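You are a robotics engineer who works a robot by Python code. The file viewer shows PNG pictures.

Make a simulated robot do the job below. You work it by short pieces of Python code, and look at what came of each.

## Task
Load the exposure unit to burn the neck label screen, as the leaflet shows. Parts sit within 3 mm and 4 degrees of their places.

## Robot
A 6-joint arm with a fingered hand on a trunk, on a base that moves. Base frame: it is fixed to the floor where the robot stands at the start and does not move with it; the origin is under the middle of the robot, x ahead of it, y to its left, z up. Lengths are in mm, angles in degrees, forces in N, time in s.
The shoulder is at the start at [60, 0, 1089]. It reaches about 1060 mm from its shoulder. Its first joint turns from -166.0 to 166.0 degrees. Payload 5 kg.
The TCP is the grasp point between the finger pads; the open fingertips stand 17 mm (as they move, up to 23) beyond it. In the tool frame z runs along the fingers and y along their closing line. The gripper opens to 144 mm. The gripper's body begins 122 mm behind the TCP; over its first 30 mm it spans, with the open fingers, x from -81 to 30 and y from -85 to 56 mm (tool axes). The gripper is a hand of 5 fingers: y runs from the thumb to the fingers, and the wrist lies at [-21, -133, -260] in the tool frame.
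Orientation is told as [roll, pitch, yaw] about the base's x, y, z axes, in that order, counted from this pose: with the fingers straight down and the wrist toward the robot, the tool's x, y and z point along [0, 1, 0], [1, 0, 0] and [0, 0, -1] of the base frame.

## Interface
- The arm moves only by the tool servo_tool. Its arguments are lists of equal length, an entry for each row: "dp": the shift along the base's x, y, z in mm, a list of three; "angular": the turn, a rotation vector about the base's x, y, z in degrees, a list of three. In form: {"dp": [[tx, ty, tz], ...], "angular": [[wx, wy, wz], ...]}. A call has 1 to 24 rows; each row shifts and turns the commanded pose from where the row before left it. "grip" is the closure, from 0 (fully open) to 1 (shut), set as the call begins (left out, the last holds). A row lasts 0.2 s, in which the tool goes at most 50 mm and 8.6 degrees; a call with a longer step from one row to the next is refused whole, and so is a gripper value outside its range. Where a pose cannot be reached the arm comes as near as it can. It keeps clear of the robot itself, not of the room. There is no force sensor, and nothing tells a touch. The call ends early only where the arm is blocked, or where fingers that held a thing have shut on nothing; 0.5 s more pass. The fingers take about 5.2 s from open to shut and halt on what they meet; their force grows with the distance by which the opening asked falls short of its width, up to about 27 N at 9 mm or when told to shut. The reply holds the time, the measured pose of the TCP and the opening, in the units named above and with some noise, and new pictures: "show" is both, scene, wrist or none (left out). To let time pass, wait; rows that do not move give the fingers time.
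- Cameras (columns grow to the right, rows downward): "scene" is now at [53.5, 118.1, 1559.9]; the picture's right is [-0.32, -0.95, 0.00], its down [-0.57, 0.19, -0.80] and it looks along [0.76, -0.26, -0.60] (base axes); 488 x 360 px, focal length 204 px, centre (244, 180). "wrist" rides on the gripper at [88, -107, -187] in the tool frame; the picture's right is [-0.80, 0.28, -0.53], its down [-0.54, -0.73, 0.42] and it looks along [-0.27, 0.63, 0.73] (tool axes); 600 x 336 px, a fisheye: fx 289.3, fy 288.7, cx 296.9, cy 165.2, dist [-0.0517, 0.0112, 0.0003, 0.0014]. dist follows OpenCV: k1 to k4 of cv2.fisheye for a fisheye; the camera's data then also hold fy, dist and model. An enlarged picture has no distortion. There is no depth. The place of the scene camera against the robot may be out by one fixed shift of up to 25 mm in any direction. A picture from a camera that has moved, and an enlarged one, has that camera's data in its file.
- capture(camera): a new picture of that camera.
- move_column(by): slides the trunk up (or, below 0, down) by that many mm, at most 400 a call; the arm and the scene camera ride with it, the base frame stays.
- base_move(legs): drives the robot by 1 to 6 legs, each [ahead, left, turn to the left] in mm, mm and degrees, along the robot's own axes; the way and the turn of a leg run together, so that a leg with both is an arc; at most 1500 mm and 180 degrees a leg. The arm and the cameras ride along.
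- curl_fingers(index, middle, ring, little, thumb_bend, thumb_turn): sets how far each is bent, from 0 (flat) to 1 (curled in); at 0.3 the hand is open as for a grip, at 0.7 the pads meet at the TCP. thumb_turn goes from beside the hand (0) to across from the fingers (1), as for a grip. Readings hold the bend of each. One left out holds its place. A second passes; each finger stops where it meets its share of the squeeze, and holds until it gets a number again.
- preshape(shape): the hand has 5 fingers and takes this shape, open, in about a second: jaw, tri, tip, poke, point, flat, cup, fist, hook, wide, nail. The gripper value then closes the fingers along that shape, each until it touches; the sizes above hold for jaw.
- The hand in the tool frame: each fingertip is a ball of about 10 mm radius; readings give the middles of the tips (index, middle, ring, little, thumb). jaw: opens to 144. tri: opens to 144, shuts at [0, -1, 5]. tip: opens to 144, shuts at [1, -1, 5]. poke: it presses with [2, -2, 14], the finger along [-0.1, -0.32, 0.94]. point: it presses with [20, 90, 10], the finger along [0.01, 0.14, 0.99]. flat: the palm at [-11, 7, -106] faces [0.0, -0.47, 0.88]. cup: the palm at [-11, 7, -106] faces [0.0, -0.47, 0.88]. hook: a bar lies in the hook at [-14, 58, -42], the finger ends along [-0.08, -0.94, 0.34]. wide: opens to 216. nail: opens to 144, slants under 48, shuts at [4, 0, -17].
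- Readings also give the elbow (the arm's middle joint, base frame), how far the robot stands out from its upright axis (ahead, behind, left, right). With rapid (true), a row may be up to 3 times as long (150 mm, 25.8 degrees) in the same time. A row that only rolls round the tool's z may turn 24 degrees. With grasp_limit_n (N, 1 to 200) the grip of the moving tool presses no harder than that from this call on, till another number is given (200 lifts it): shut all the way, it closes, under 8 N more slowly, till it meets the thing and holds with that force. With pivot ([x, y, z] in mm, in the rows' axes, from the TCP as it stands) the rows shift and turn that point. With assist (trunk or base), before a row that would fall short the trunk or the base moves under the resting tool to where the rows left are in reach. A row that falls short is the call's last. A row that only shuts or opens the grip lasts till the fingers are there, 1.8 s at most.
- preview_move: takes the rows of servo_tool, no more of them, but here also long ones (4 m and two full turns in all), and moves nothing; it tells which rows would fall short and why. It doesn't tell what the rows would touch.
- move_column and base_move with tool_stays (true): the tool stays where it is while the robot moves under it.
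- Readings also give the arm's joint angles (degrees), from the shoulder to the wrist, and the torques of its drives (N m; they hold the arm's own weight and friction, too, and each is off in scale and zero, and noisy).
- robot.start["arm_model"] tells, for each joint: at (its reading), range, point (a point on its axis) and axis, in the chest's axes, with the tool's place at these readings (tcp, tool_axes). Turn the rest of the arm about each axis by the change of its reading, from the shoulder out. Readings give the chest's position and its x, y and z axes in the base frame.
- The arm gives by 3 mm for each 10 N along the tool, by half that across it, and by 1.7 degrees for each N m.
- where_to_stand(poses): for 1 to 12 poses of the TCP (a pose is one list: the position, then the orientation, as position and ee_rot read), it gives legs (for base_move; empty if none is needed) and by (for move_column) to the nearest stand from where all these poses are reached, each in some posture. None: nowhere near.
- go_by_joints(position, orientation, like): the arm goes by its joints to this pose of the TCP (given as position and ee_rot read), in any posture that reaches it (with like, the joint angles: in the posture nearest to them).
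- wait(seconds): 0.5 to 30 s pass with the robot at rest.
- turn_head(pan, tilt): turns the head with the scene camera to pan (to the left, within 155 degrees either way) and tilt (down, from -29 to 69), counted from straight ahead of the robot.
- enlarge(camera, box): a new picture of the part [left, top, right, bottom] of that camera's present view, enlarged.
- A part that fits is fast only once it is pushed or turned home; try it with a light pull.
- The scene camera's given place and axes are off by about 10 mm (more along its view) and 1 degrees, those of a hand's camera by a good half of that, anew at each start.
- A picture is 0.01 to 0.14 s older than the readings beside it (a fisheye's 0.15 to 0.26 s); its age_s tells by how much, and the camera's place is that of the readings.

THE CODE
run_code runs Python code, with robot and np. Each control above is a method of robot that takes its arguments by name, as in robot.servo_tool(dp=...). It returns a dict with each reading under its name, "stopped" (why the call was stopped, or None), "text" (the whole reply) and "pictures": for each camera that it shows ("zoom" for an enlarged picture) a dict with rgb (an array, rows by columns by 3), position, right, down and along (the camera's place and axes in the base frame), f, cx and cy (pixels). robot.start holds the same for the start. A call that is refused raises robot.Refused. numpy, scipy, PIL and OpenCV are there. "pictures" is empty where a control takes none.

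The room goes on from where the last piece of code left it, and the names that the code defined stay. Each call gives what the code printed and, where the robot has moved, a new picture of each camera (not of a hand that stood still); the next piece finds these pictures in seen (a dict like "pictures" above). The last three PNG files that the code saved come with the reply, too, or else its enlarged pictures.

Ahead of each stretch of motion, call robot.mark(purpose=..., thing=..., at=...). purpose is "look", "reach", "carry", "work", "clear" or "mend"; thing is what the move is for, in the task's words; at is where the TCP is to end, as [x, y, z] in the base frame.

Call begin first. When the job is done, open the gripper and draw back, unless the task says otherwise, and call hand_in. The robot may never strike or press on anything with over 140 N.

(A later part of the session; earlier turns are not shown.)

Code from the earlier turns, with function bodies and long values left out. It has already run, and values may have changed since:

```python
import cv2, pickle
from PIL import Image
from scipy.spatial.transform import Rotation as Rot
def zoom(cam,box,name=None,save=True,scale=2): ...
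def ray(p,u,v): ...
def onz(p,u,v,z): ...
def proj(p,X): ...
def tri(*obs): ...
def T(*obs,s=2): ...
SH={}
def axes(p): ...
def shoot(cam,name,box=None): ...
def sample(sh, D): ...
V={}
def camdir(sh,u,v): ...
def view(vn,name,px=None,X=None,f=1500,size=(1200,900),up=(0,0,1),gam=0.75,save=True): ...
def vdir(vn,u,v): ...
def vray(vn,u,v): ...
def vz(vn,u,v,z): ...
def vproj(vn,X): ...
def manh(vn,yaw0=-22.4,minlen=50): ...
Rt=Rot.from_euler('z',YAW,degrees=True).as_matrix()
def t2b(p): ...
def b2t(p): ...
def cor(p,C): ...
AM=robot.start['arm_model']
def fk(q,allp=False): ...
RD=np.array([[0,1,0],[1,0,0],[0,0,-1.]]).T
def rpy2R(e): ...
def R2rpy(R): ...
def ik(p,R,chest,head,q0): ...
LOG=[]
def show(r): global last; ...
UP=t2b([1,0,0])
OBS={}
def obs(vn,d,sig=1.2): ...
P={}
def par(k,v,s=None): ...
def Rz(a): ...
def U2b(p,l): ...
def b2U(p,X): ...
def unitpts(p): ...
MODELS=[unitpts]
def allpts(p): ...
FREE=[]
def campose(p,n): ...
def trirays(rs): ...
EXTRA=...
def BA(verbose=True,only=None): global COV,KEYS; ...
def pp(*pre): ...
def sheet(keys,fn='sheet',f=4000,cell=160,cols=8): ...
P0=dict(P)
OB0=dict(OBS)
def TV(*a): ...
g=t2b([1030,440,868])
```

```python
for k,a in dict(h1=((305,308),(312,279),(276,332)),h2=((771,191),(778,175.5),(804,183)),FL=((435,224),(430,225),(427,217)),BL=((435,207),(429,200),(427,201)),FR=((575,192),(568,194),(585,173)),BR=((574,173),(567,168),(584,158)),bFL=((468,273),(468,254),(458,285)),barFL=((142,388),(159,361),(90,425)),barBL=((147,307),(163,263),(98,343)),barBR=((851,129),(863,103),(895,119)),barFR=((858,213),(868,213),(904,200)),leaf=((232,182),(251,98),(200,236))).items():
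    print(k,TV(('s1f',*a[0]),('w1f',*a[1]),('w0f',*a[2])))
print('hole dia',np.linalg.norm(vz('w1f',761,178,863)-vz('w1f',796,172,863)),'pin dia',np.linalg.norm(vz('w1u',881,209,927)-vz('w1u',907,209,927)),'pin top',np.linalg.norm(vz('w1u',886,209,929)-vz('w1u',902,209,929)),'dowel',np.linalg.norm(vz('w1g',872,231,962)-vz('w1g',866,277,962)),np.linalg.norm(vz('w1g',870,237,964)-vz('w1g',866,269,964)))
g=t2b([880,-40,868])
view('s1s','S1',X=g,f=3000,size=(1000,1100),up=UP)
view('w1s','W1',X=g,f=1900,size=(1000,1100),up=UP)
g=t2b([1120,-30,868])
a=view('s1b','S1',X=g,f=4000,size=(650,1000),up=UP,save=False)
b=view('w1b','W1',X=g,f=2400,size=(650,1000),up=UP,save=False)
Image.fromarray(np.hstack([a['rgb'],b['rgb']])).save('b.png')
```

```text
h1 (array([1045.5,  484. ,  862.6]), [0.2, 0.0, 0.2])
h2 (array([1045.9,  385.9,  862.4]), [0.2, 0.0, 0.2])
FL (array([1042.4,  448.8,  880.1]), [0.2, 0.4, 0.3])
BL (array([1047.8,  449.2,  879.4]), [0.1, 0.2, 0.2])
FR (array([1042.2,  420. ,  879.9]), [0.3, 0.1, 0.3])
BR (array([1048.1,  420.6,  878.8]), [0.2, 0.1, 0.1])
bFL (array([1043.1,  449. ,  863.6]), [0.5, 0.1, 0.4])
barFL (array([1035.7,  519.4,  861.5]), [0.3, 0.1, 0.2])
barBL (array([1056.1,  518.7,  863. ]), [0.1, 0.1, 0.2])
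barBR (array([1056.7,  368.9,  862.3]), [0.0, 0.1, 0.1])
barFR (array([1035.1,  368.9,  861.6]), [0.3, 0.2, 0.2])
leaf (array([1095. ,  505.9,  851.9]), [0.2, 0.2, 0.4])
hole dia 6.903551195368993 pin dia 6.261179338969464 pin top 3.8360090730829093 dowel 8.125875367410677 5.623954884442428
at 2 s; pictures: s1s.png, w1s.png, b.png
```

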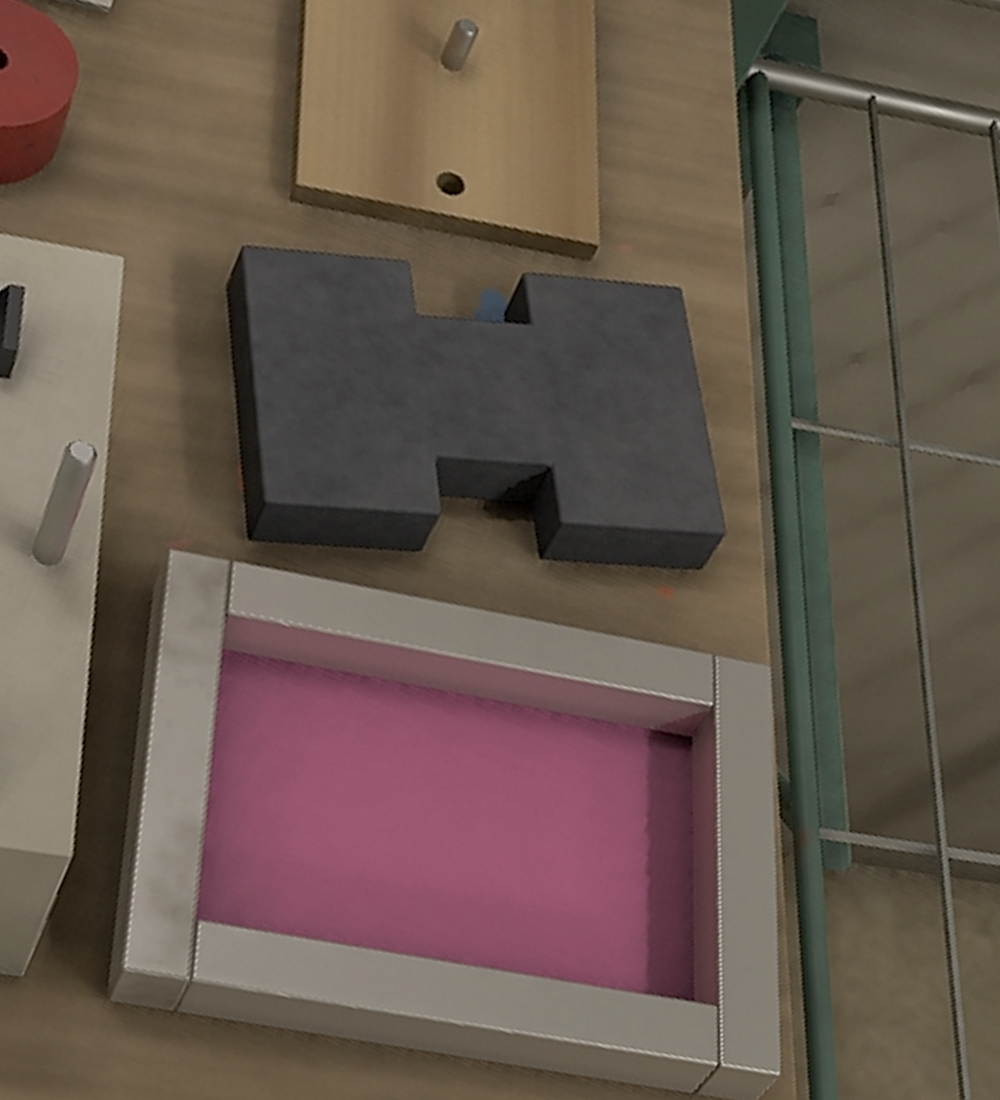

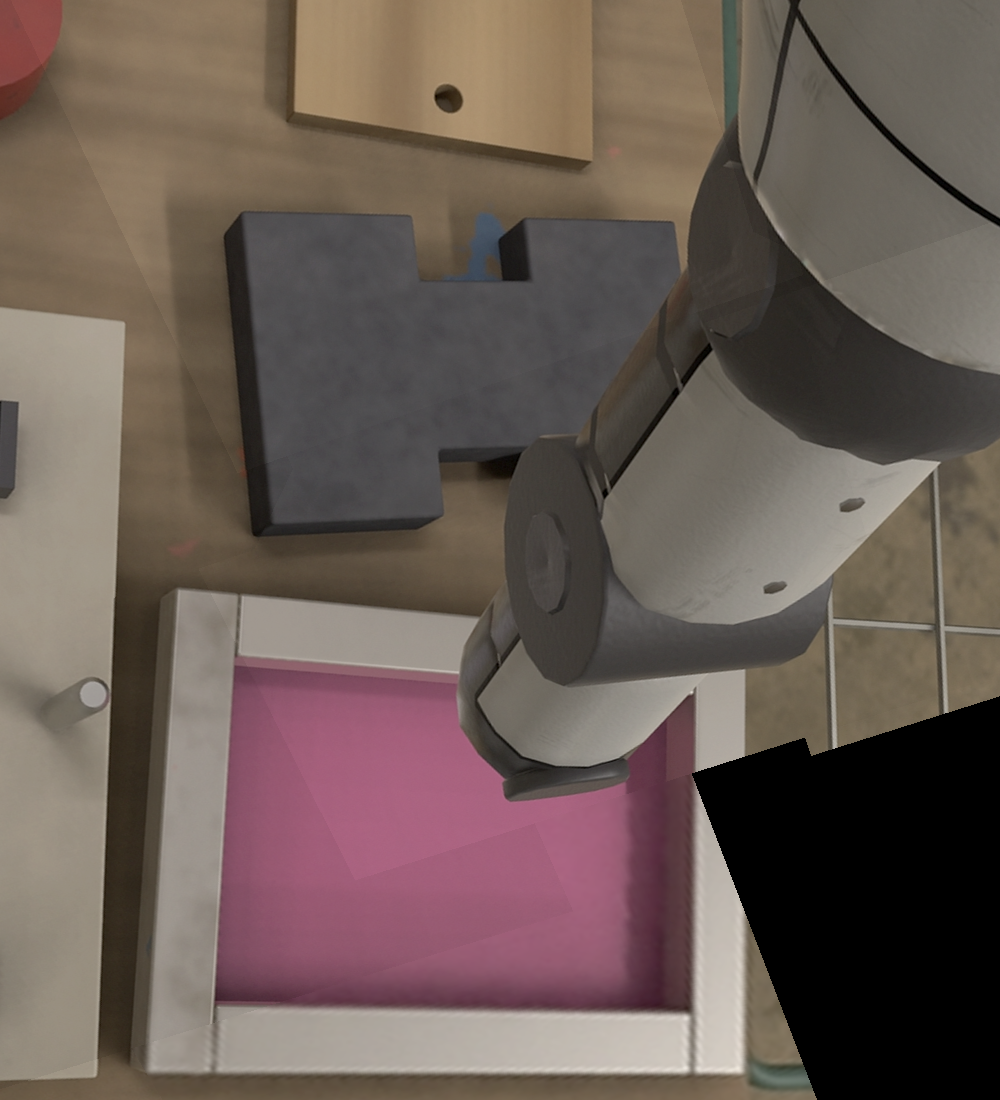

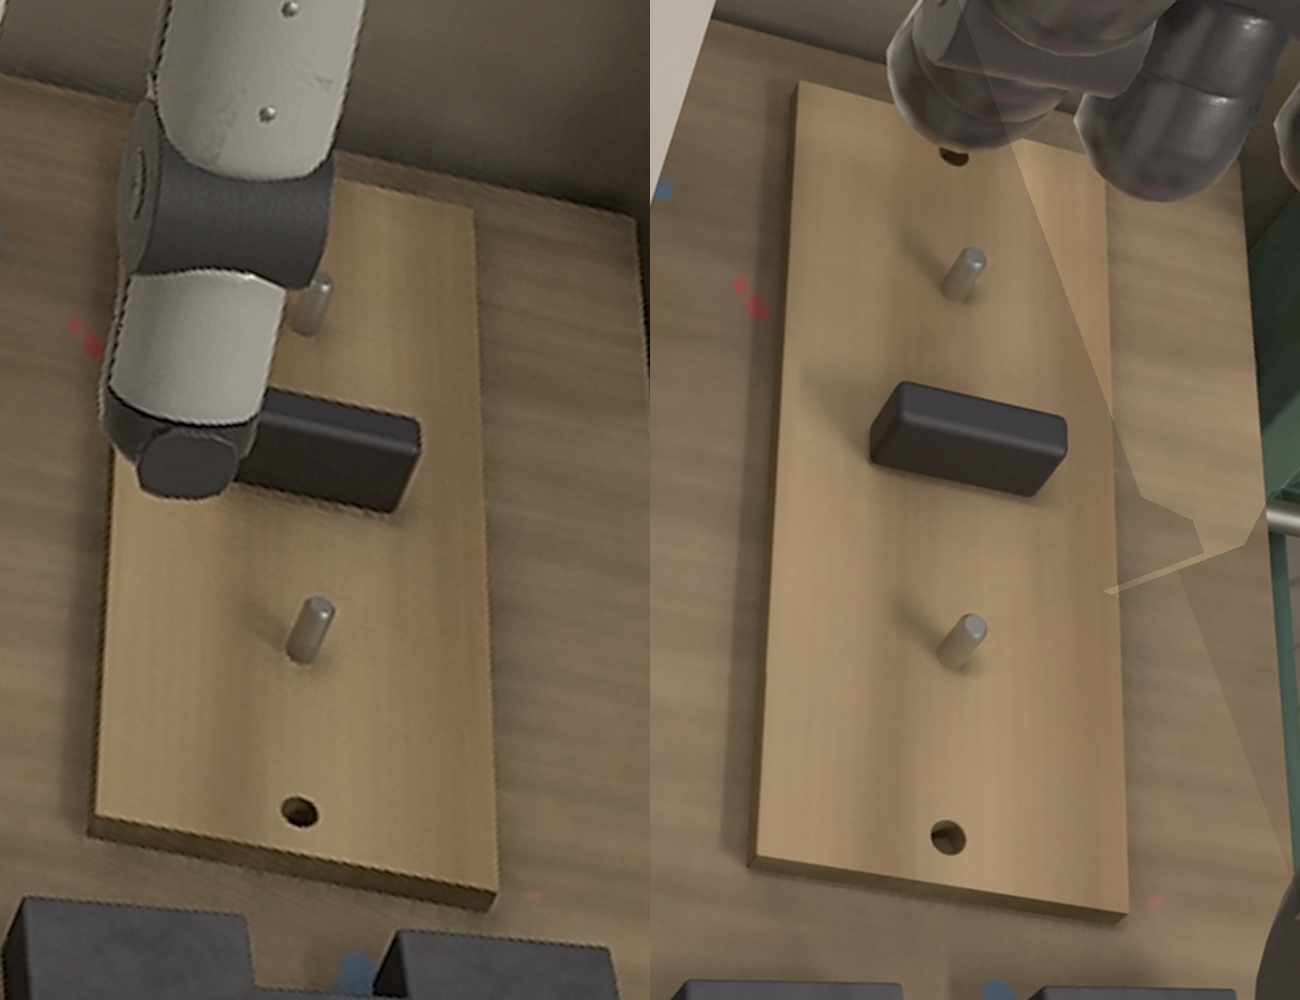

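```python
obs('s1s',dict(cBL=(170,549),cFL=(125,969),cFR=(779,1073),cBR=(770,665),ciBL=(228,614),ciFL=(200,920),ciFR=(718,1007),cFLb=(109,1001),oBL=(243,246),oFL=(266,503),oBR=(682,288),oFR=(725,533),onBL=(415,315),onBR=(531,323),onFL=(437,457),onFR=(553,467),omFL=(440,514),omBL=(409,261),omBR=(525,273),bFL=(296,185),bFR=(598,246),bh1=(451,183.5)),1.8)
obs('w1s',dict(cBL=(177,588),cFL=(146,1072),cFR=(746,1075),ciBL=(237,657),ciFL=(217,1006),ciFR=(693,1013),cFLb=(131,1063),oBL=(242,211),oFL=(271,524),oBR=(674,221),onBL=(419,281),onBR=(530,281),onFL=(439,450),omFL=(443,515),omBL=(412,215),omBR=(526,218),bFL=(294,112),bFR=(592,162),bh1=(448.5,98.5)),1.2)
obs('s1b',dict(bp1=(320,605),bhBR=(421,420),bhFR=(421,453),bhFRb=(394,515),bBR=(474,211),bp2=(322,279)),2.4)
obs('w1b',dict(bp1=(325,625),bp2=(324,256),bhBR=(418,417),bhFR=(418,451),bhFRb=(385,498),bhBL=(251,380),bhFL=(249,416),bBL=(149,80)),1.5)
obs('s1f',dict(fh1=(305,308),fh2=(771,191),fBL=(147,307),fBR=(851,129)),2);obs('w1f',dict(fh1=(312,279),fh2=(778,175.5),fBL=(163,263),fBR=(863,103)),1.5);obs('w0f',dict(fh1=(276,332),fh2=(804,183),fBL=(98,343),fBR=(895,119)),2)
obs('s1g',dict(gBL=(230,205),gBR=(792,88),gFR=(811,478),gFL=(216,580),gtR=(557,525),gtL=(452,542)),2);obs('w1g',dict(gBL=(260,107),gBR=(791,59),gFR=(794,510),gFL=(260,510),gtR=(560,512),gtL=(465,512)),2);obs('w0g',dict(gBL=(194,240),gBR=(826,83),gFR=(859,466),gFL=(169,618),gtR=(565,536),gtL=(443,561)),2)
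EXTRA.append(lambda p:[(p[a+'.z']-p[b+'.z'])/.3 for grp in (['cBL','cFL','cFR','ciBL','ciFL','ciFR'],['oBL','oFL','oBR','onBL','onBR','onFL','omFL','omBL','omBR'],['bFL','bFR','bh1'],['bp1','bp2']) for a,b in zip(grp,grp[1:])]+[(p['uz']-p['zt']-70)/.5])
BA(False);BA();pp('')
X=allpts(P)
for k in sorted(FREE):
    if k[0] in 'cob': print(k,b2t(X[k]).round(1))
def onplane(s,k,z):
    o=SH[s]['o'];d=SH[s]['R']@OBS[(s,k)][0];return b2t(o+d*(z-o[2])/d[2]).round(1)
print('cBR',onplane('S1','cBR',P['cBL.z']),'oFR',onplane('S1','oFR',P['oBL.z']),'onFR',onplane('S1','onFR',P['oBL.z']),'bBR',onplane('S1','bBR',P['bFL.z']),'bBL',onplane('W1','bBL',P['bFL.z']),'bhBL',onplane('W1','bhBL',P['bhBR.z']),'bhFL',onplane('W1','bhFL',P['bhBR.z']))
ims=[]
for s,f in (('S1',9000),('W1',6500),('W0',9000)):
    ims.append(np.hstack([view(f'{s}k{i}',s,X=U2b(P,l),f=f,size=(450,400),up=UP,save=False,gam=.5)['rgb'] for i,l in enumerate([(-62,90,6),(62,90,6),(62,-90,6)])]))
Image.fromarray(np.vstack(ims)).save('k.png')
```

```text
cost 35.5 n 171 worst [(2.2, 'W0', 'sFL'), (1.8, 'S0', 'gFL'), (1.7, 'S1', 'cFR'), (1.5, 'W1', 'sBL'), (1.5, 'W0', 'sBL'), (1.5, 'S1', 'sBR')]
ux=822.41±5.28, uy=210.76±5.46, uz=915.82±5.99, ua=0.11±0.28, zt=846.20±6.07, uf=-85.10±0.47, ub=100.05±0.57, uw=125.23±0.65, rl=50.93±0.28, rw=71.19±0.38, sw=13.94±0.13, wl=40.18±0.24, ww=60.44±0.33, rd=5.11±0.30, dw=112.49±0.61, dh=46.70±0.45, px=79.10±0.58, pl=40.37±0.36, pr=-57.91±0.40, ph=12.03±0.90
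bFL [1014.4   25.1  854.1]
bFR [1014.   -74.9  854.1]
bh1 [1027.5  -25.2  854.1]
bhBR [1147.6  -50.5  877.7]
bhFR [1138.   -51.2  875.4]
bhFRb [1134.4  -50.   855. ]
bp1 [1079.9  -25.2  871.9]
bp2 [1200.5  -25.   871.9]
cBL [863.6  58.7 865.8]
cFL [734.   62.6 865.8]
cFLb [734.8  62.2 843.8]
cFR [ 728.1 -117.4  865.9]
ciBL [845.3  41.2 865.8]
ciFL [750.7  44.  865.7]
ciFR [ 746.  -100.2  865.7]
oBL [975.5  43.5 866.7]
oBR [992.8 -97.8 866.8]
oFL [883.7  32.6 866.8]
omBL [981.9  -8.6 866.9]
omBR [986.3 -46.  866.9]
omFL [890.4 -19.4 866.9]
onBL [961.5 -11.  866.9]
onBR [966.4 -47.5 866.9]
onFL [910.1 -18.1 866.9]
cBR [ 858.  -121.1  865.8] oFR [ 901.5 -108.5  866.7] onFR [914.4 -54.3 866.7] bBR [1264.5  -75.6  854.1] bBL [1265.8   24.7  854.1] bhBL [1147.5   -1.5  877.7] bhFL [1135.7   -1.1  877.7]
at 2 s; pictures: k.png
```

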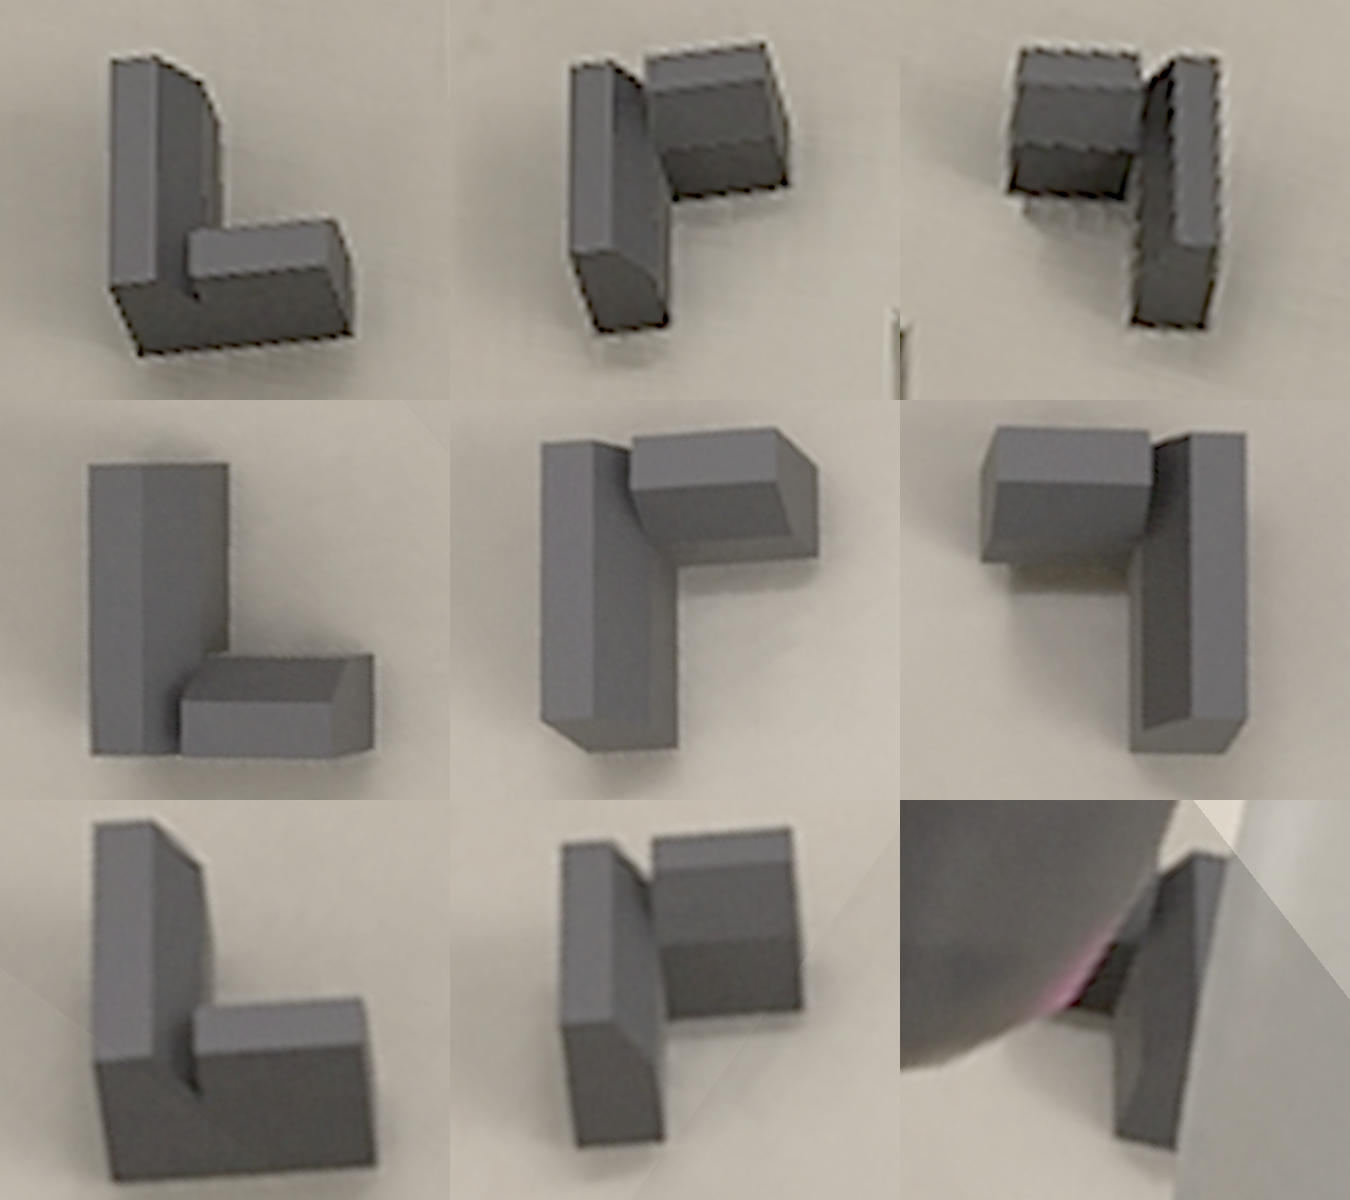

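```python
def toolpose(st): return np.array(st['position'],float),rpy2R(st['ee_rot'])
for n in ('W0','W1'):
    p,R=toolpose(SH[n]['st']);print(n,R.T@(SH[n]['o0']-p),(R.T@SH[n]['R0']).T.round(4).tolist())
def draw(vn,lines=(),pts=(),spheres=(),fn=None,col=(0,255,0)):
    im=V[vn]['rgb'].copy();sh=SH[V[vn]['shot']]
    def q(X): return tuple(int(round((a-.5)*16)) for a in vproj(vn,X))
    for l in lines:
        c=col
        if isinstance(l,tuple): l,c=l
        for a,b in zip(l,l[1:]): cv2.line(im,q(a),q(b),c,1,cv2.LINE_AA,4)
    for X in pts: cv2.circle(im,q(X),32,(255,0,0),-1,cv2.LINE_AA,4)
    for X,r in spheres:
        d=X-sh['o'];d/=np.linalg.norm(d);a=np.cross(d,[1,0,0]);a/=np.linalg.norm(a);b=np.cross(d,a)
        l=[X+r*(a*np.cos(t)+b*np.sin(t)) for t in np.linspace(0,2*np.pi,50)]
        for a,b in zip(l,l[1:]): cv2.line(im,q(a),q(b),(255,255,0),1,cv2.LINE_AA,4)
    Image.fromarray(im).save((fn or vn)+'.png');return im
def tips(st):
    p,R=toolpose(st);return np.array(st['fingertips'])@R.T+p
tp=tips(SH['W1']['st'])
view('w1t','W1',X=tp[1],f=3500,size=(1000,700),gam=.55);draw('w1t',spheres=[(t,10) for t in tp])
view('w1th','W1',X=tp[4],f=3500,size=(800,600),gam=.55);draw('w1th',spheres=[(t,10) for t in tp])
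view('s1t','S1',X=tp[[1,4]].mean(0),f=3000,size=(900,900),gam=.55);_=draw('s1t',spheres=[(t,10) for t in tp])
```

```text
W0 [  86.6  -107.23 -188.91] [[-0.7957, 0.2826, -0.5357], [-0.543, -0.7245, 0.4245], [-0.2682, 0.6287, 0.73]]
W1 [  86.34 -106.63 -186.31] [[-0.7955, 0.2846, -0.535], [-0.5438, -0.7246, 0.4233], [-0.2672, 0.6277, 0.7312]]
at 2 s; pictures: w1t.png, w1th.png, s1t.png
```

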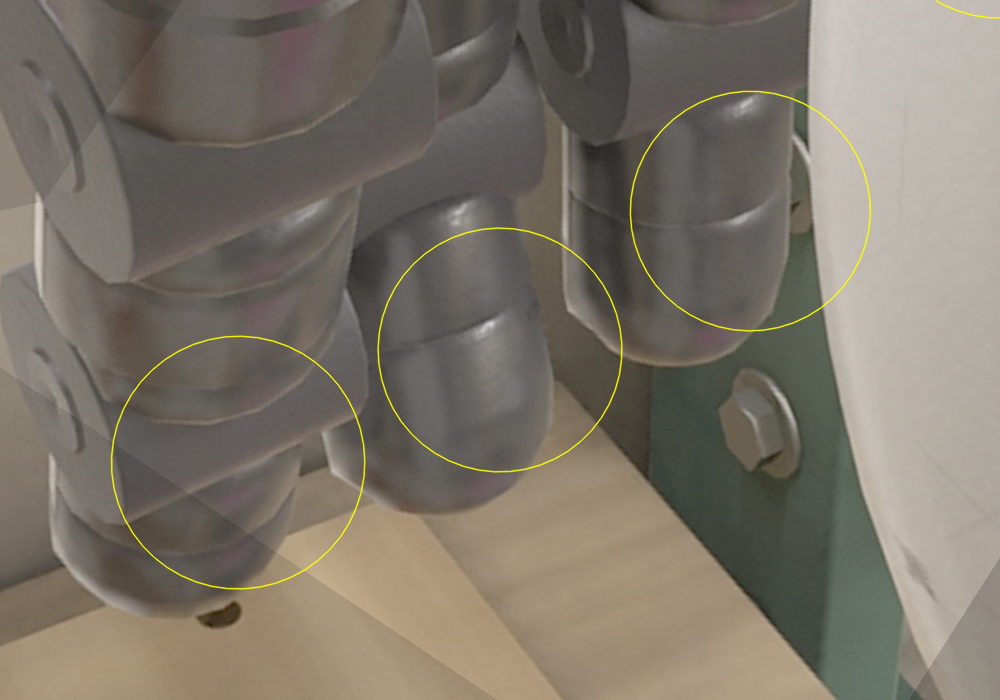

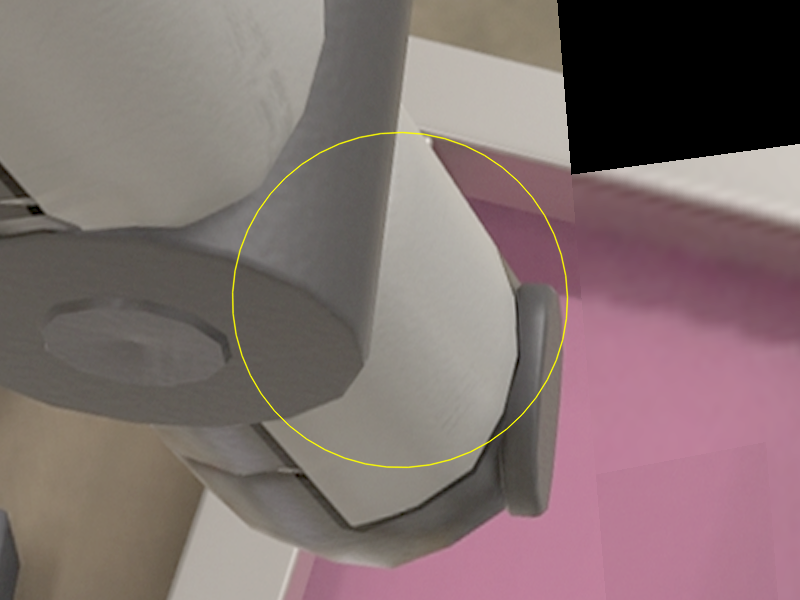

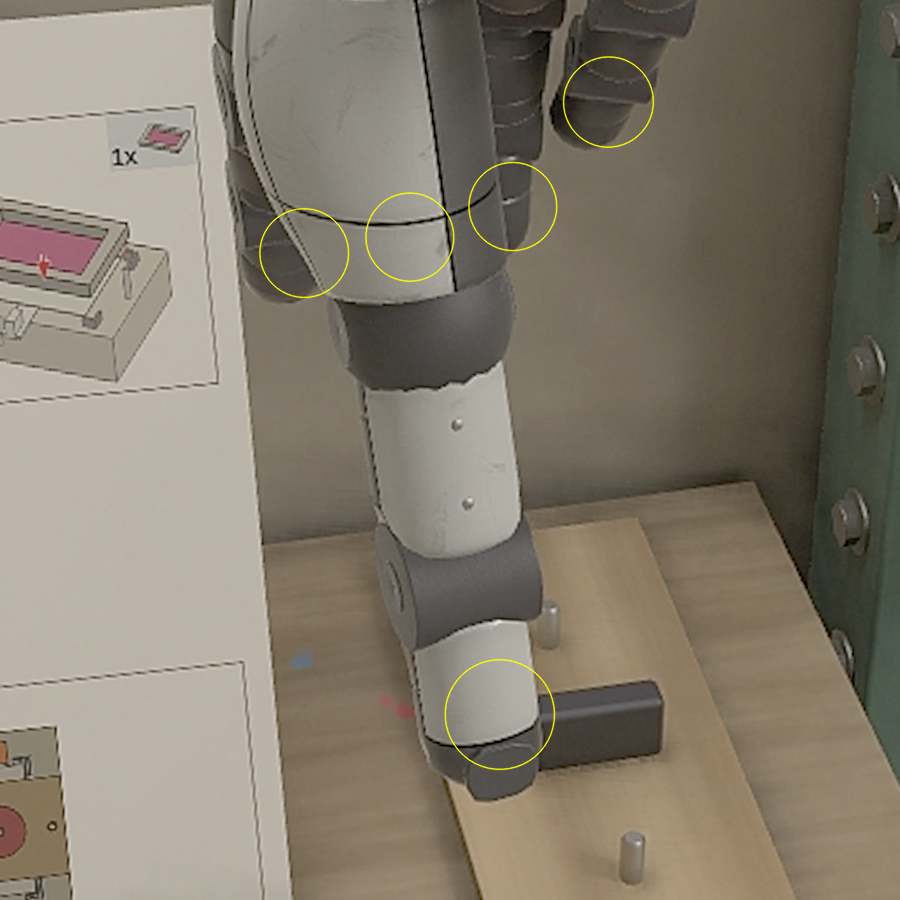

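```python
CT=np.array([87.6,-107,-187.2])
_M=sum(toolpose(SH[n]['st'])[1].T@SH[n]['R0'] for n in('W0','W1'));U_,_,Vt_=np.linalg.svd(_M);CR=U_@Vt_
def tool_of(pic):
    if isinstance(pic,str): pic=SH[pic]['full']
    R=axes(pic)@CR.T;return np.array(pic['position'],float)-R@CT,R
TIPS={}
def tipobs(vn,wshot,d,sig=1.5):
    p,R=tool_of(wshot);s=V[vn]['shot']
    for i,px in d.items():
        k=f'tip{wshot}_{i}';TIPS[k]=p+R@np.array(SH[wshot]['st']['fingertips'][i])
        OBS[(s,k)]=(vdir(vn,*px),sig/np.linalg.norm(TIPS[k]-SH[s]['o']),vn,px)
MODELS.append(lambda p:TIPS)
tipobs('w1t','W1',{0:(175,495),1:(438,395),2:(675,250)});tipobs('w1th','W1',{4:(345,395)},3);tipobs('s1t','W1',{0:(286,260),3:(592,108),4:(480,735)},2.5)
BA(False);BA();pp('');pp('wrist','scene','odo')
from scipy.interpolate import CubicSpline
def now():
    return tool_of(robot.capture(camera='wrist')['pictures']['wrist'])
def TR(yaw,tilt=(0,0,0)):
    # tool orientation: yaw relative to the table, then a small turn about the table axes
    return Rt@Rot.from_rotvec(np.radians(tilt)).as_matrix()@Rz(yaw)@RD
def rows(p0,R0,way,R1=None,step=40,astep=7,rot=(0,1),blend=40,nmin=2):
    pts=[np.array(p0,float)]+[np.array(w,float) for w in way];C=[pts[0]]
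    for a,b,c in zip(pts,pts[1:],pts[2:]):
        r=min(blend,.5*np.linalg.norm(b-a),.5*np.linalg.norm(c-b));s=b+(a-b)/np.linalg.norm(a-b)*r;e=b+(c-b)/np.linalg.norm(c-b)*r
        C+=[(1-t)**2*s+2*t*(1-t)*b+t*t*e for t in np.linspace(0,1,12)]
    C=np.array(C+[pts[-1]]);s=np.r_[0,np.cumsum(np.linalg.norm(np.diff(C,axis=0),axis=1)+1e-9)]
    w=np.zeros(3) if R1 is None else np.degrees(Rot.from_matrix(R1@R0.T).as_rotvec())
    for n in range(nmin,200):
        k=np.arange(n)+.5;ramp=min(3.,n/2);v=np.minimum(1,np.minimum(k,n-k)/ramp);f=np.r_[0,np.cumsum(v)]/v.sum()
        Q=np.array([np.interp(f*s[-1],s,C[:,i]) for i in range(3)]).T;g=np.clip((f-rot[0])/(rot[1]-rot[0]),0,1)
        dp=np.diff(Q,axis=0);an=np.diff(g)[:,None]*w
        if np.linalg.norm(dp,axis=1).max()<=step and np.linalg.norm(an,axis=1).max()<=astep: break
    return dp,an
def go(way,R1=None,grip=None,preview=False,start=None,limit=None,**kw):
    p0,R0=start or now();dp,an=rows(p0,R0,way,R1,**kw)
    if preview:
        m=int(np.ceil(len(dp)/24));idx=np.arange(0,len(dp),m)
        print(len(dp),'rows',robot.preview_move(dp=np.add.reduceat(dp,idx).tolist(),angular=np.add.reduceat(an,idx).tolist())['text']);return
    for i in range(0,len(dp),24):
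        a=dict(dp=dp[i:i+24].tolist(),angular=an[i:i+24].tolist())
        if grip is not None and i==0: a['grip']=grip
        if limit is not None and i==0: a['grasp_limit_n']=limit
        r=robot.servo_tool(**a)
        if r['stopped']: print(r['text']);break
    show(r);p,R=now();LOG[-1]['cam']=(p,R)
    print('  cam-derived',b2t(p),'err',b2t(p-way[-1]),'rot err',b2t(np.degrees(Rot.from_matrix(R@(R0 if R1 is None else R1).T).as_rotvec())))
    return r
X=allpts(P)
for k in ('gFL','gFR','gBL','gBR','gtL','gtR'): print(k,b2t(X[k]))
go([t2b([730,420,1010]),t2b([722,440,935])],TR(90),preview=True)
for dz in (0,-100):
  ch=np.array([345.5,-66,1088+dz]);print(dz)
  for k,(p,y) in {'glass':((722,445,880),90),'glassP':((718,210,930),90),'film':((1046,436,878),0),'filmP':((901,202,935),0),'screen':((796,-29,863),0),'screenP':((822,211,935),0),'foam':((938,-33,863),0),'board':((1140,-25,872),0),'boardP':((822,211,960),90),'boardP-90':((822,211,960),-90),'w':((982,322,865),0),'wP':((822,150,980),0)}.items():
        q,e,Pj=ik(t2b(p),TR(y),ch,-21.2,AM['at']);print('  ',k,q.round(0),round(e,1),'elbow',b2t(Pj[2]).round(0))
```

```text
cost 37.2 n 178 worst [(2.1, 'W0', 'sFL'), (1.8, 'S0', 'gFL'), (1.7, 'S1', 'cFR'), (1.5, 'W1', 'sBL'), (1.5, 'W0', 'sBL'), (1.5, 'S1', 'sBR')]
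ux=820.62±2.43, uy=204.84±1.15, uz=920.47±2.59, ua=0.05±0.20, zt=851.03±2.69, uf=-84.68±0.32, ub=99.56±0.40, uw=124.62±0.42, rl=50.68±0.20, rw=70.84±0.26, sw=13.87±0.12, wl=39.98±0.18, ww=60.15±0.23, rd=5.09±0.30, dw=111.94±0.41, dh=46.46±0.41, px=78.72±0.49, pl=40.17±0.32, pr=-57.62±0.32, ph=11.95±0.90
wrist.r0=-0.41±0.13, wrist.t0=0.98±0.96, wrist.r1=-0.00±0.11, wrist.t1=0.19±1.15, wrist.r2=0.19±0.16, wrist.t2=0.03±3.08, scene.r0=0.99±0.08, scene.t0=8.64±1.97, scene.r1=-0.60±0.17, scene.t1=-6.10±1.28, scene.r2=-0.73±0.13, scene.t2=4.01±3.27, odo.x=-0.21±0.97, odo.y=0.30±0.97, odo.a=0.03±0.07
gFL [775.88 509.47 867.  ]
gFR [775.63 369.56 867.32]
gBL [874.97 509.58 867.3 ]
gBR [875.03 370.12 866.97]
gtL [775.22 452.11 867.04]
gtR [775.22 427.56 866.46]
16 rows every row is in reach
fingertips at the last pose, as now bent (base frame): [[854.0, 225.0, 931.0], [878.0, 217.0, 930.0], [900.0, 209.0, 936.0], [919.0, 198.0, 962.0], [803.0, 69.0, 933.0]]
0
   glass [ -36.   13.    0.  126.   52.   39. -115.] 0.0 elbow [ 502.  135. 1423.]
   glassP [  -2.   -5.    0.  138.   29.   65. -136.] 0.0 elbow [ 415.   65. 1444.]
   film [-34.  40.   0.  85. -51.  36.  57.] 0.0 elbow [ 615.  209. 1336.]
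   filmP [-18.   2.   0. 130. -46.  19.  50.] 0.0 elbow [ 452.   79. 1441.]
   screen [  24.   -1.    0.  147.   81.   17. -109.] 9.6 elbow [ 433.   52. 1443.]
   screenP [-24.  -9.   0. 142. -54.  22.  61.] 0.0 elbow [ 388.   57. 1444.]
   foam [ 17.  15.   0. 126.  72.  12. -91.] 0.0 elbow [ 530.   27. 1419.]
   board [ 11.  39.   0.  86.  14.  22. -32.] 0.0 elbow [ 655.   18. 1337.]
   boardP [  -2.    8.    0.  119.   24.   71. -133.] 0.0 elbow [ 491.   67. 1434.]
   boardP-90 [-35.  14.   0. 110. -59.  96. 108.] 0.0 elbow [ 507.  136. 1422.]
   w [-28.  25.   0. 110. -63.  23.  73.] 0.0 elbow [ 571.  152. 1391.]
   wP [-13. -18.   0. 142. -28.  24.  25.] 0.0 elbow [ 335.   48. 1437.]
-100
   glass [-36.   3.   0. 121.  34.  49. -99.] 0.0 elbow [ 452.   99. 1339.]
   glassP [  -2.  -14.    0.  131.   18.   80. -128.] 0.0 elbow [ 356.   62. 1341.]
   film [-34.  33.   0.  81. -44.  46.  43.] 0.0 elbow [ 590.  192. 1265.]
   filmP [-18.  -7.   0. 124. -31.  34.  25.] 0.0 elbow [ 402.   63. 1344.]
   screen [ 24. -18.   0. 144.  31.  27. -62.] 0.0 elbow [ 341.   93. 1337.]
   screenP [-24. -19.   0. 134. -36.  38.  32.] 0.0 elbow [ 334.   33. 1336.]
   foam [ 17.   4.   0. 123.  25.  23. -48.] 0.0 elbow [ 468.   46. 1338.]
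   board [ 11.  32.   0.  82.   4.  34. -28.] 0.0 elbow [ 623.   24. 1267.]
   boardP [  -2.    1.    0.  112.   15.   84. -127.] 0.0 elbow [ 450.   66. 1341.]
   boardP-90 [-35.   8.   0. 103. -66. 112.  94.] 0.0 elbow [ 477.  115. 1333.]
   w [-28.  16.   0. 107. -45.  33.  48.] 0.0 elbow [ 527.  129. 1317.]
   wP [-13. -25.   0. 132. -24.  43.   9.] 0.0 elbow [ 296.   39. 1326.]
at 2 s; pictures: scene, wrist
```

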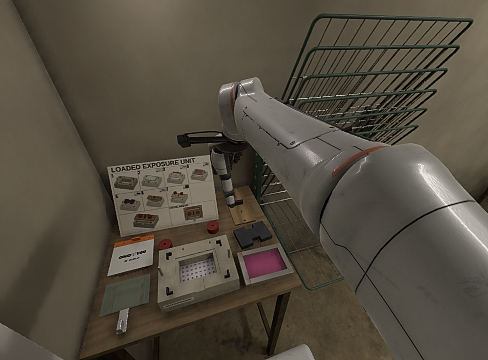

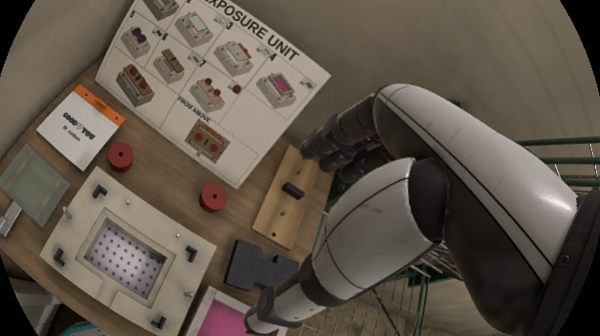

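```python
tg=t2b([722,438,945])
robot.mark(purpose='reach',thing='glass plate, by its handle',at=tg.tolist())
show(robot.move_column(by=-120))
show(robot.preshape(shape='tri'))
r=go([t2b([728,420,1020]),tg],TR(90),grip=0.7,step=32)
```

```text
stop None t 4.4 pos [852.0, -244.0, 1075.6] tab [ 882.3   83.7 1075.6] rot [-0.1, 0.0, -20.9] w 143.8 jaw
  q [1.0, -17.1, 0.0, 110.1, -14.8, 58.4, -17.0] tq [0.33, -12.75, 0.61, -16.86, 0.18, -2.04, 0.05] chest [345.1, -64.8, 969.0] base [345.2, -65.1, -20.9]
  tips [[8.7, 81.2, 5.2], [-15.9, 82.5, 5.1], [-39.8, 82.2, -0.1], [-60.8, 79.8, -26.2], [1.0, -82.3, 2.8]] bend [0.3, 0.3, 0.3, 0.3, 0.3, 0.97]
stop None t 5.3 pos [851.9, -244.0, 1075.3] tab [ 882.2   83.7 1075.3] rot [-0.1, -0.1, -21.0] w 142.1 tri
  q [1.0, -17.1, 0.0, 110.2, -14.9, 58.4, -16.8] tq [0.27, -13.05, 0.34, -17.29, 0.15, -1.96, 0.0] chest [345.0, -64.8, 969.0] base [345.2, -65.1, -20.9]
  tips [[12.3, 80.5, 5.5], [-12.9, 81.7, 6.5], [-36.0, -10.5, -73.6], [-52.8, -12.9, -80.0], [1.0, -82.3, 2.8]] bend [0.31, 0.3, 0.93, 0.93, 0.31, 0.97]
stop None t 9.9 pos [831.5, 145.4, 944.5] tab [721.1 438.8 944.5] rot [0.0, 0.0, 68.7] w 42.9 tri
  q [-34.9, -3.3, 0.0, 115.4, 22.7, 60.1, -91.2] tq [-0.05, -17.37, 0.52, -15.24, 1.79, 0.05, 0.07] chest [343.7, -65.9, 968.1] base [345.2, -65.1, -20.9]
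  tips [[12.2, 30.6, 6.8], [-11.9, 32.1, 4.4], [-34.4, -10.6, -79.3], [-52.0, -11.2, -87.5], [-1.1, -33.0, 3.6]] bend [0.58, 0.58, 0.95, 0.96, 0.58, 1.0]
  cam-derived [721.77 438.2  944.85] err [-0.23  0.2  -0.15] rot err [-0.08  0.    0.01]
at 10 s; pictures: scene, wrist
```

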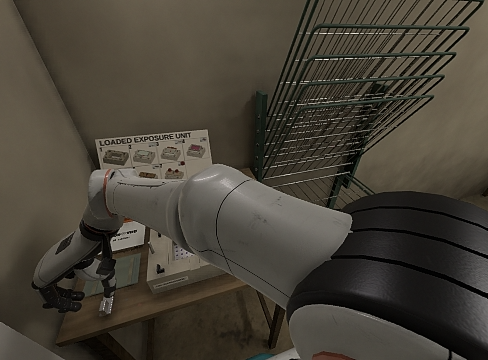

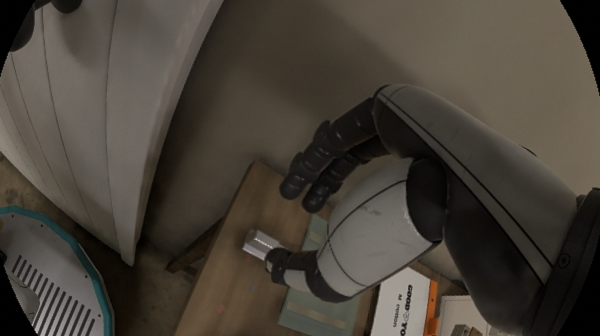

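```python
def shot(cam,name,box):
    s=shoot(cam,name,box);s['st']=LOG[-1];s['R'],s['o']=campose(P,name);return s
shot('wrist','W2',[200,130,500,336]);shot('scene','S2',[20,200,250,325])
X=allpts(P)
view('w2a','W2',X=t2b([760,440,880]),f=1500,size=(1200,1000),up=None,gam=.65);draw('w2a',pts=[X[k] for k in X if k[0] in 'gf'],spheres=[(t,10) for t in tips(LOG[-1])])
view('w2b','W2',X=t2b([950,430,866]),f=1800,size=(1200,1000),up=None,gam=.65);draw('w2b',pts=[X[k] for k in X if k[0] in 'gfl'])
view('s2a','S2',X=t2b([830,360,880]),f=2200,size=(1300,1000),up=UP,gam=.65);_=draw('s2a',pts=[X[k] for k in X if k[0] in 'gfurd'],spheres=[(t,10) for t in tips(LOG[-1])])
```

```text
at 10 s; pictures: w2a.png, w2b.png, s2a.png
```

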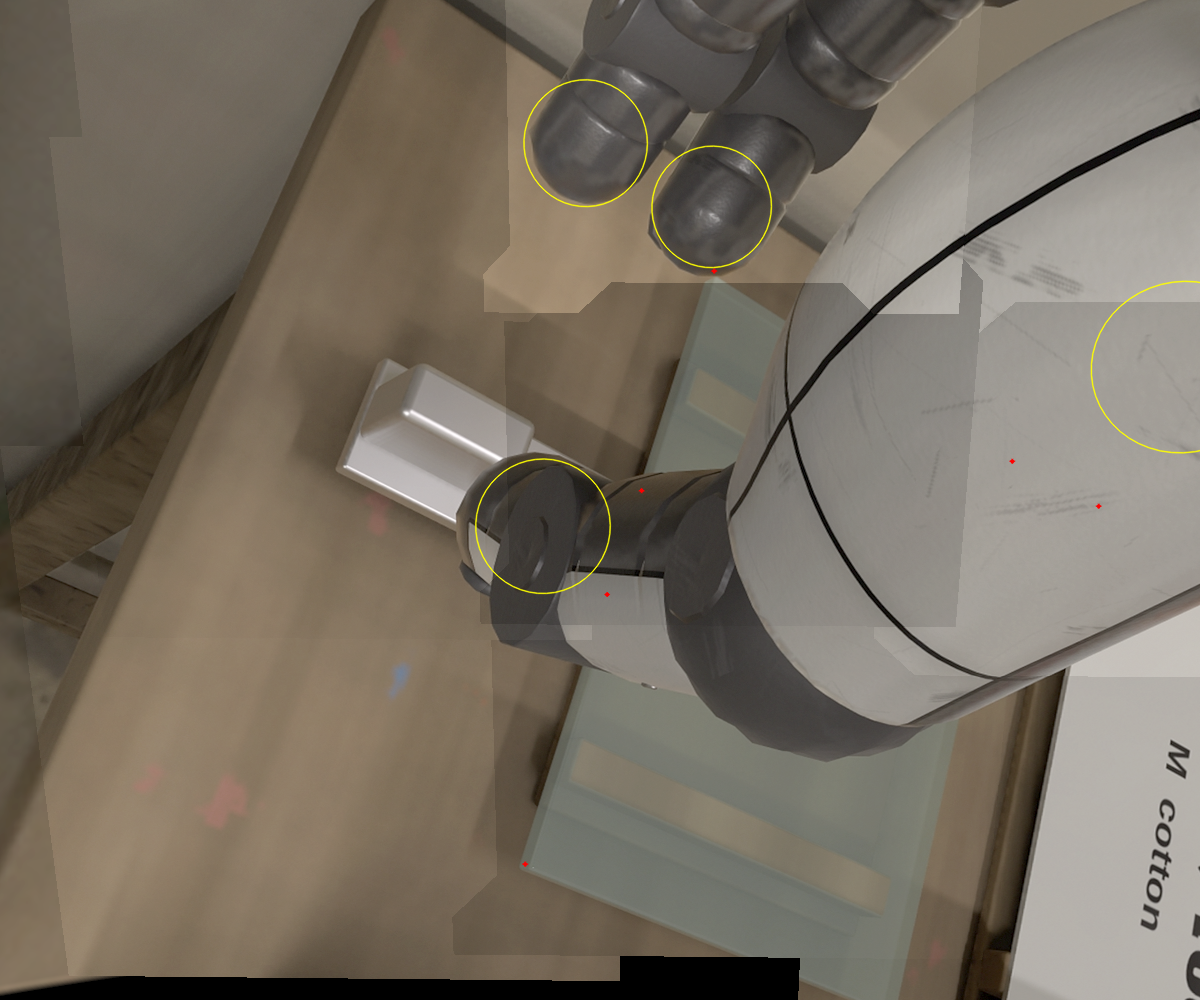

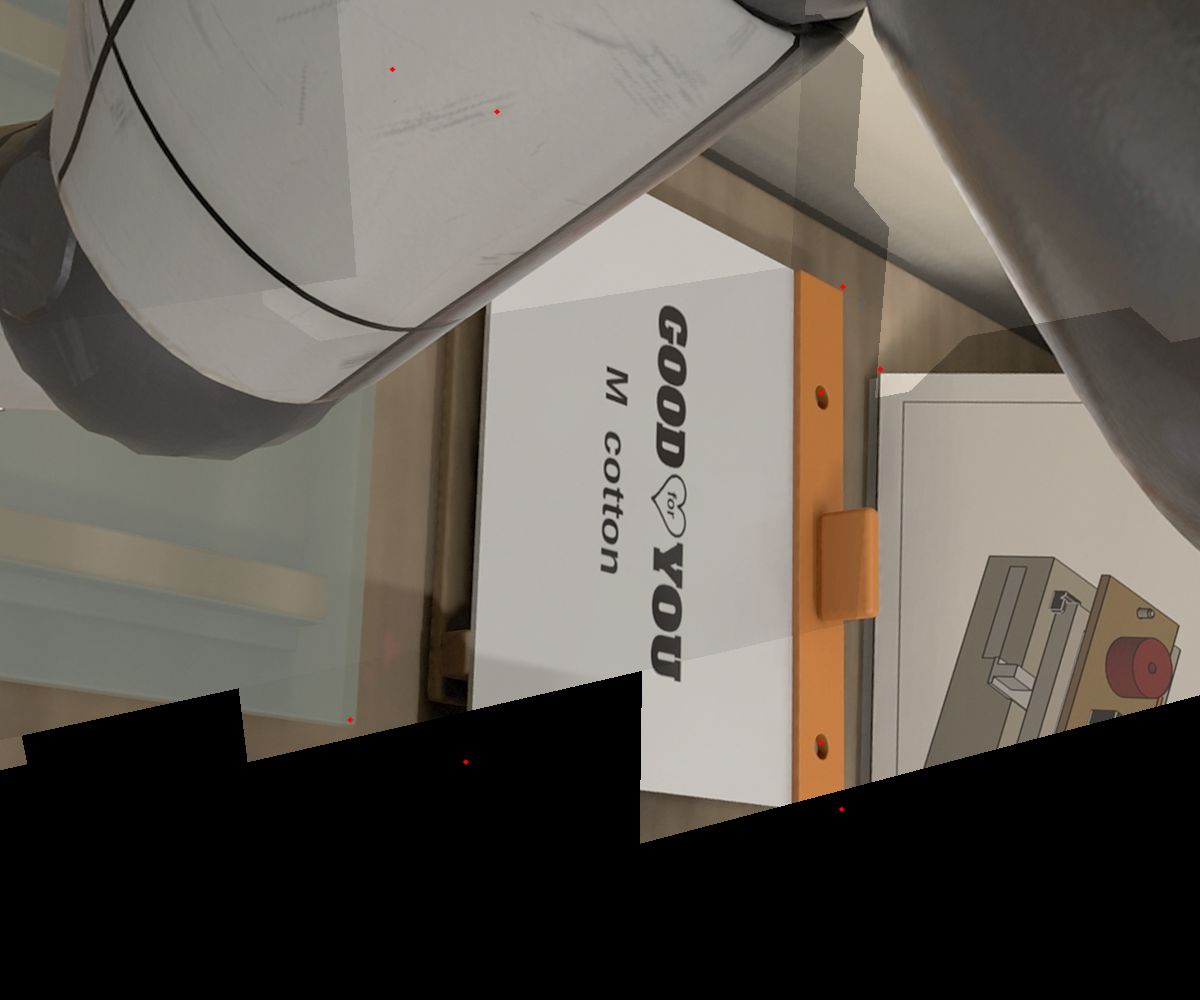

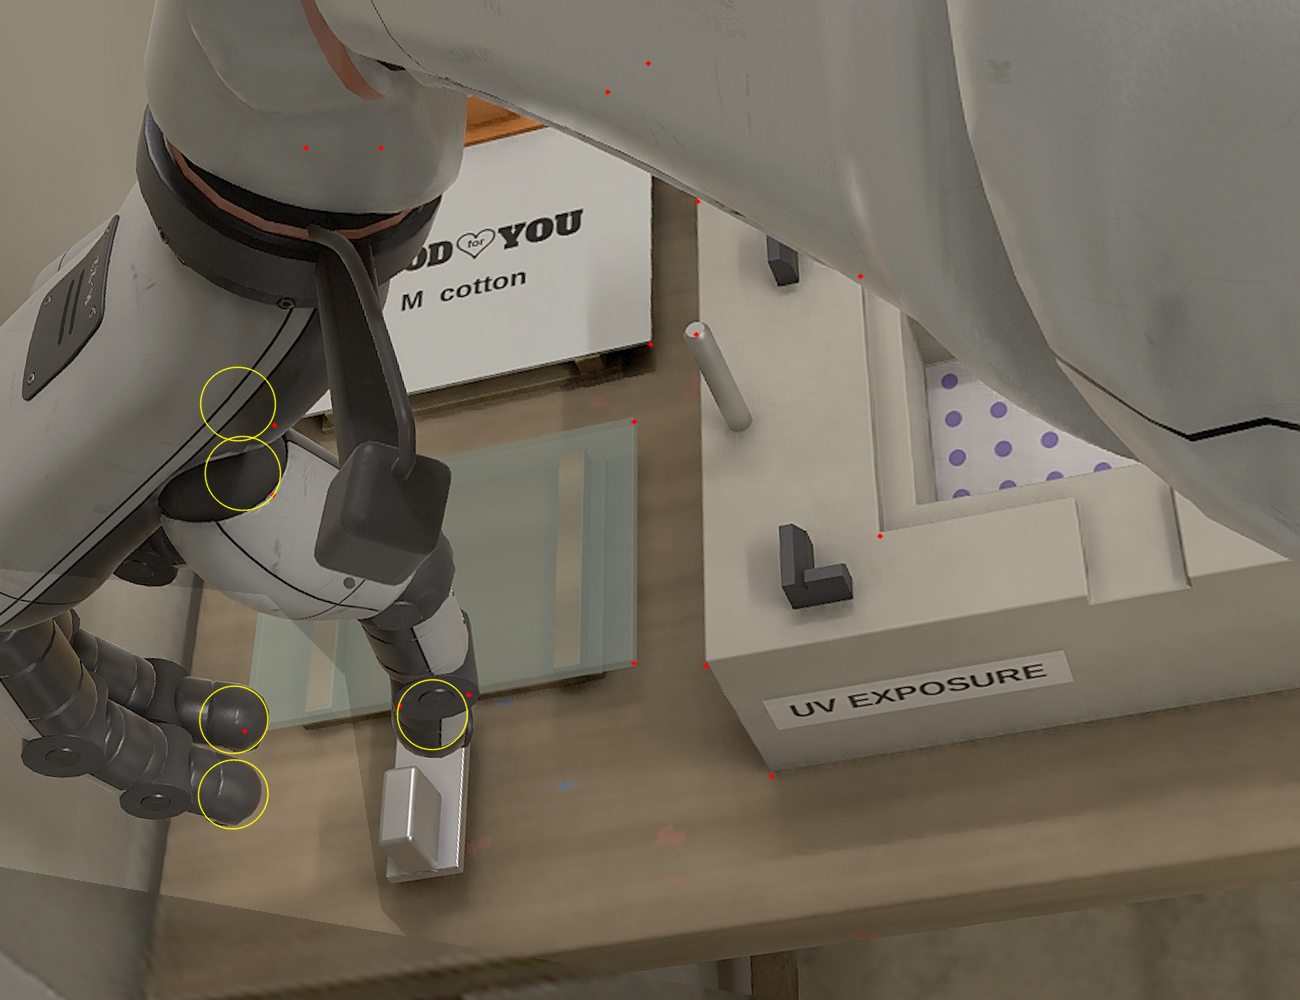

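```python
obs('w2a',dict(gFL=(714,276),gFR=(525,866),tFR=(338,467),tFL=(385,358)),1.5)
obs('w2b',dict(gBR=(351,721),fBL=(842,290),fh1=(822,397),fh2=(821,747),lfL=(879,373)),1.5)
obs('s2a',dict(uFL=(707,661),uFLb=(773,772),rFL=(880,532),dowL=(695,329),gBR=(634,418),gFR=(634,660),fFR=(651,341),sBL=(1077,498),wFL=(917,505),L00=(949,381),tFR=(462,868),tFL=(386,877)),1.5)
obs('s1g',dict(tFR=(562,797)),2);obs('w1g',dict(tFR=(563,793)),2);obs('w0g',dict(tFR=(574,823),tFL=(440,848)),2)
tipobs('w2a','W2',{0:(589,145),1:(711,215)});tipobs('s2a','W2',{0:(229,792),1:(234,717)})
BA(False);BA();pp('');pp('wrist','scene','odo');pp('W2','S2')
X=allpts(P)
for k in ('gFL','gFR','gBL','gBR','gtL','gtR','tFL','tFR'): print(k,b2t(X[k]))
def box(c,h,R=np.eye(3)):
    c=np.array(c,float);v=lambda a,b,d:c+R@(np.array([a,b,d])*h)
    return [[v(1,1,s),v(1,-1,s),v(-1,-1,s),v(-1,1,s),v(1,1,s)] for s in(1,-1)]+[[v(a,b,1),v(a,b,-1)] for a in(1,-1) for b in(1,-1)]
def rigid(A,B):
    A=np.array(A,float);B=np.array(B,float);R=Rot.align_vectors(B-B.mean(0),A-A.mean(0))[0].as_matrix();return B.mean(0)-R@A.mean(0),R
GM=dict(gFL=(-50,70,0),gFR=(-50,-70,0),gBL=(50,70,0),gBR=(50,-70,0),gtL=(-50,12.5,0),gtR=(-50,-12.5,0),tFL=(-115,12.5,0),tFR=(-115,-12.5,0))
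gp,gR=rigid(list(GM.values()),[X[k] for k in GM]);print(b2t(gp),Rot.from_matrix(Rt.T@gR).as_euler('xyz',degrees=True))
def glasswire(p,R): return box(p+R@[0,0,-2],[50,70,2],R)+box(p+R@[-82.5,0,-2],[32.5,13,2],R)+box(p+R@[-101,0,11],[14,6,11],R)
h=gp+gR@[-101,0,11]
view('w2h','W2',X=h,f=3500,size=(900,700),up=None,gam=.65);draw('w2h',glasswire(gp,gR))
view('s2h','S2',X=h,f=7000,size=(700,700),up=UP,gam=.65);_=draw('s2h',glasswire(gp,gR))
```

```text
cost 46.2 n 207 worst [(2.1, 'W0', 'sFL'), (1.8, 'S2', 'sBL'), (1.8, 'S0', 'gFL'), (1.7, 'S1', 'cFR'), (1.5, 'W1', 'sBR'), (1.5, 'W1', 'sBL')]
ux=821.31±0.75, uy=204.45±0.44, uz=919.90±1.47, ua=-0.01±0.11, zt=850.43±1.58, uf=-84.67±0.24, ub=99.61±0.32, uw=124.61±0.30, rl=50.71±0.15, rw=70.85±0.19, sw=13.85±0.11, wl=39.99±0.15, ww=60.16±0.17, rd=5.03±0.29, dw=111.97±0.30, dh=46.62±0.37, px=78.74±0.45, pl=40.18±0.31, pr=-57.62±0.29, ph=11.99±0.90
wrist.r0=-0.43±0.09, wrist.t0=1.08±0.59, wrist.r1=0.03±0.07, wrist.t1=0.16±0.62, wrist.r2=0.22±0.09, wrist.t2=0.67±0.94, scene.r0=0.99±0.07, scene.t0=8.31±0.98, scene.r1=-0.55±0.10, scene.t1=-5.53±1.05, scene.r2=-0.71±0.08, scene.t2=4.64±1.03, odo.x=-0.09±0.75, odo.y=0.41±0.85, odo.a=0.03±0.06
W2.r0=0.01±0.06, W2.t0=0.09±0.38, W2.r1=0.00±0.05, W2.t1=0.00±0.38, W2.r2=-0.01±0.05, W2.t2=-0.13±0.39, S2.r0=-0.04±0.05, S2.t0=-0.02±0.37, S2.r1=-0.00±0.05, S2.t1=0.17±0.39, S2.r2=-0.02±0.05, S2.t2=0.01±0.38
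gFL [776.98 509.19 866.22]
gFR [776.51 369.44 866.52]
gBL [876.11 509.27 866.52]
gBR [876.1  369.98 866.19]
gtL [776.18 451.8  866.4 ]
gtR [776.16 427.25 865.84]
tFL [712.55 452.07 865.2 ]
tFR [711.66 426.44 865.99]
[826.53 439.45 866.28] [-0.   -0.24  0.02]
at 10 s; pictures: w2h.png, s2h.png
```

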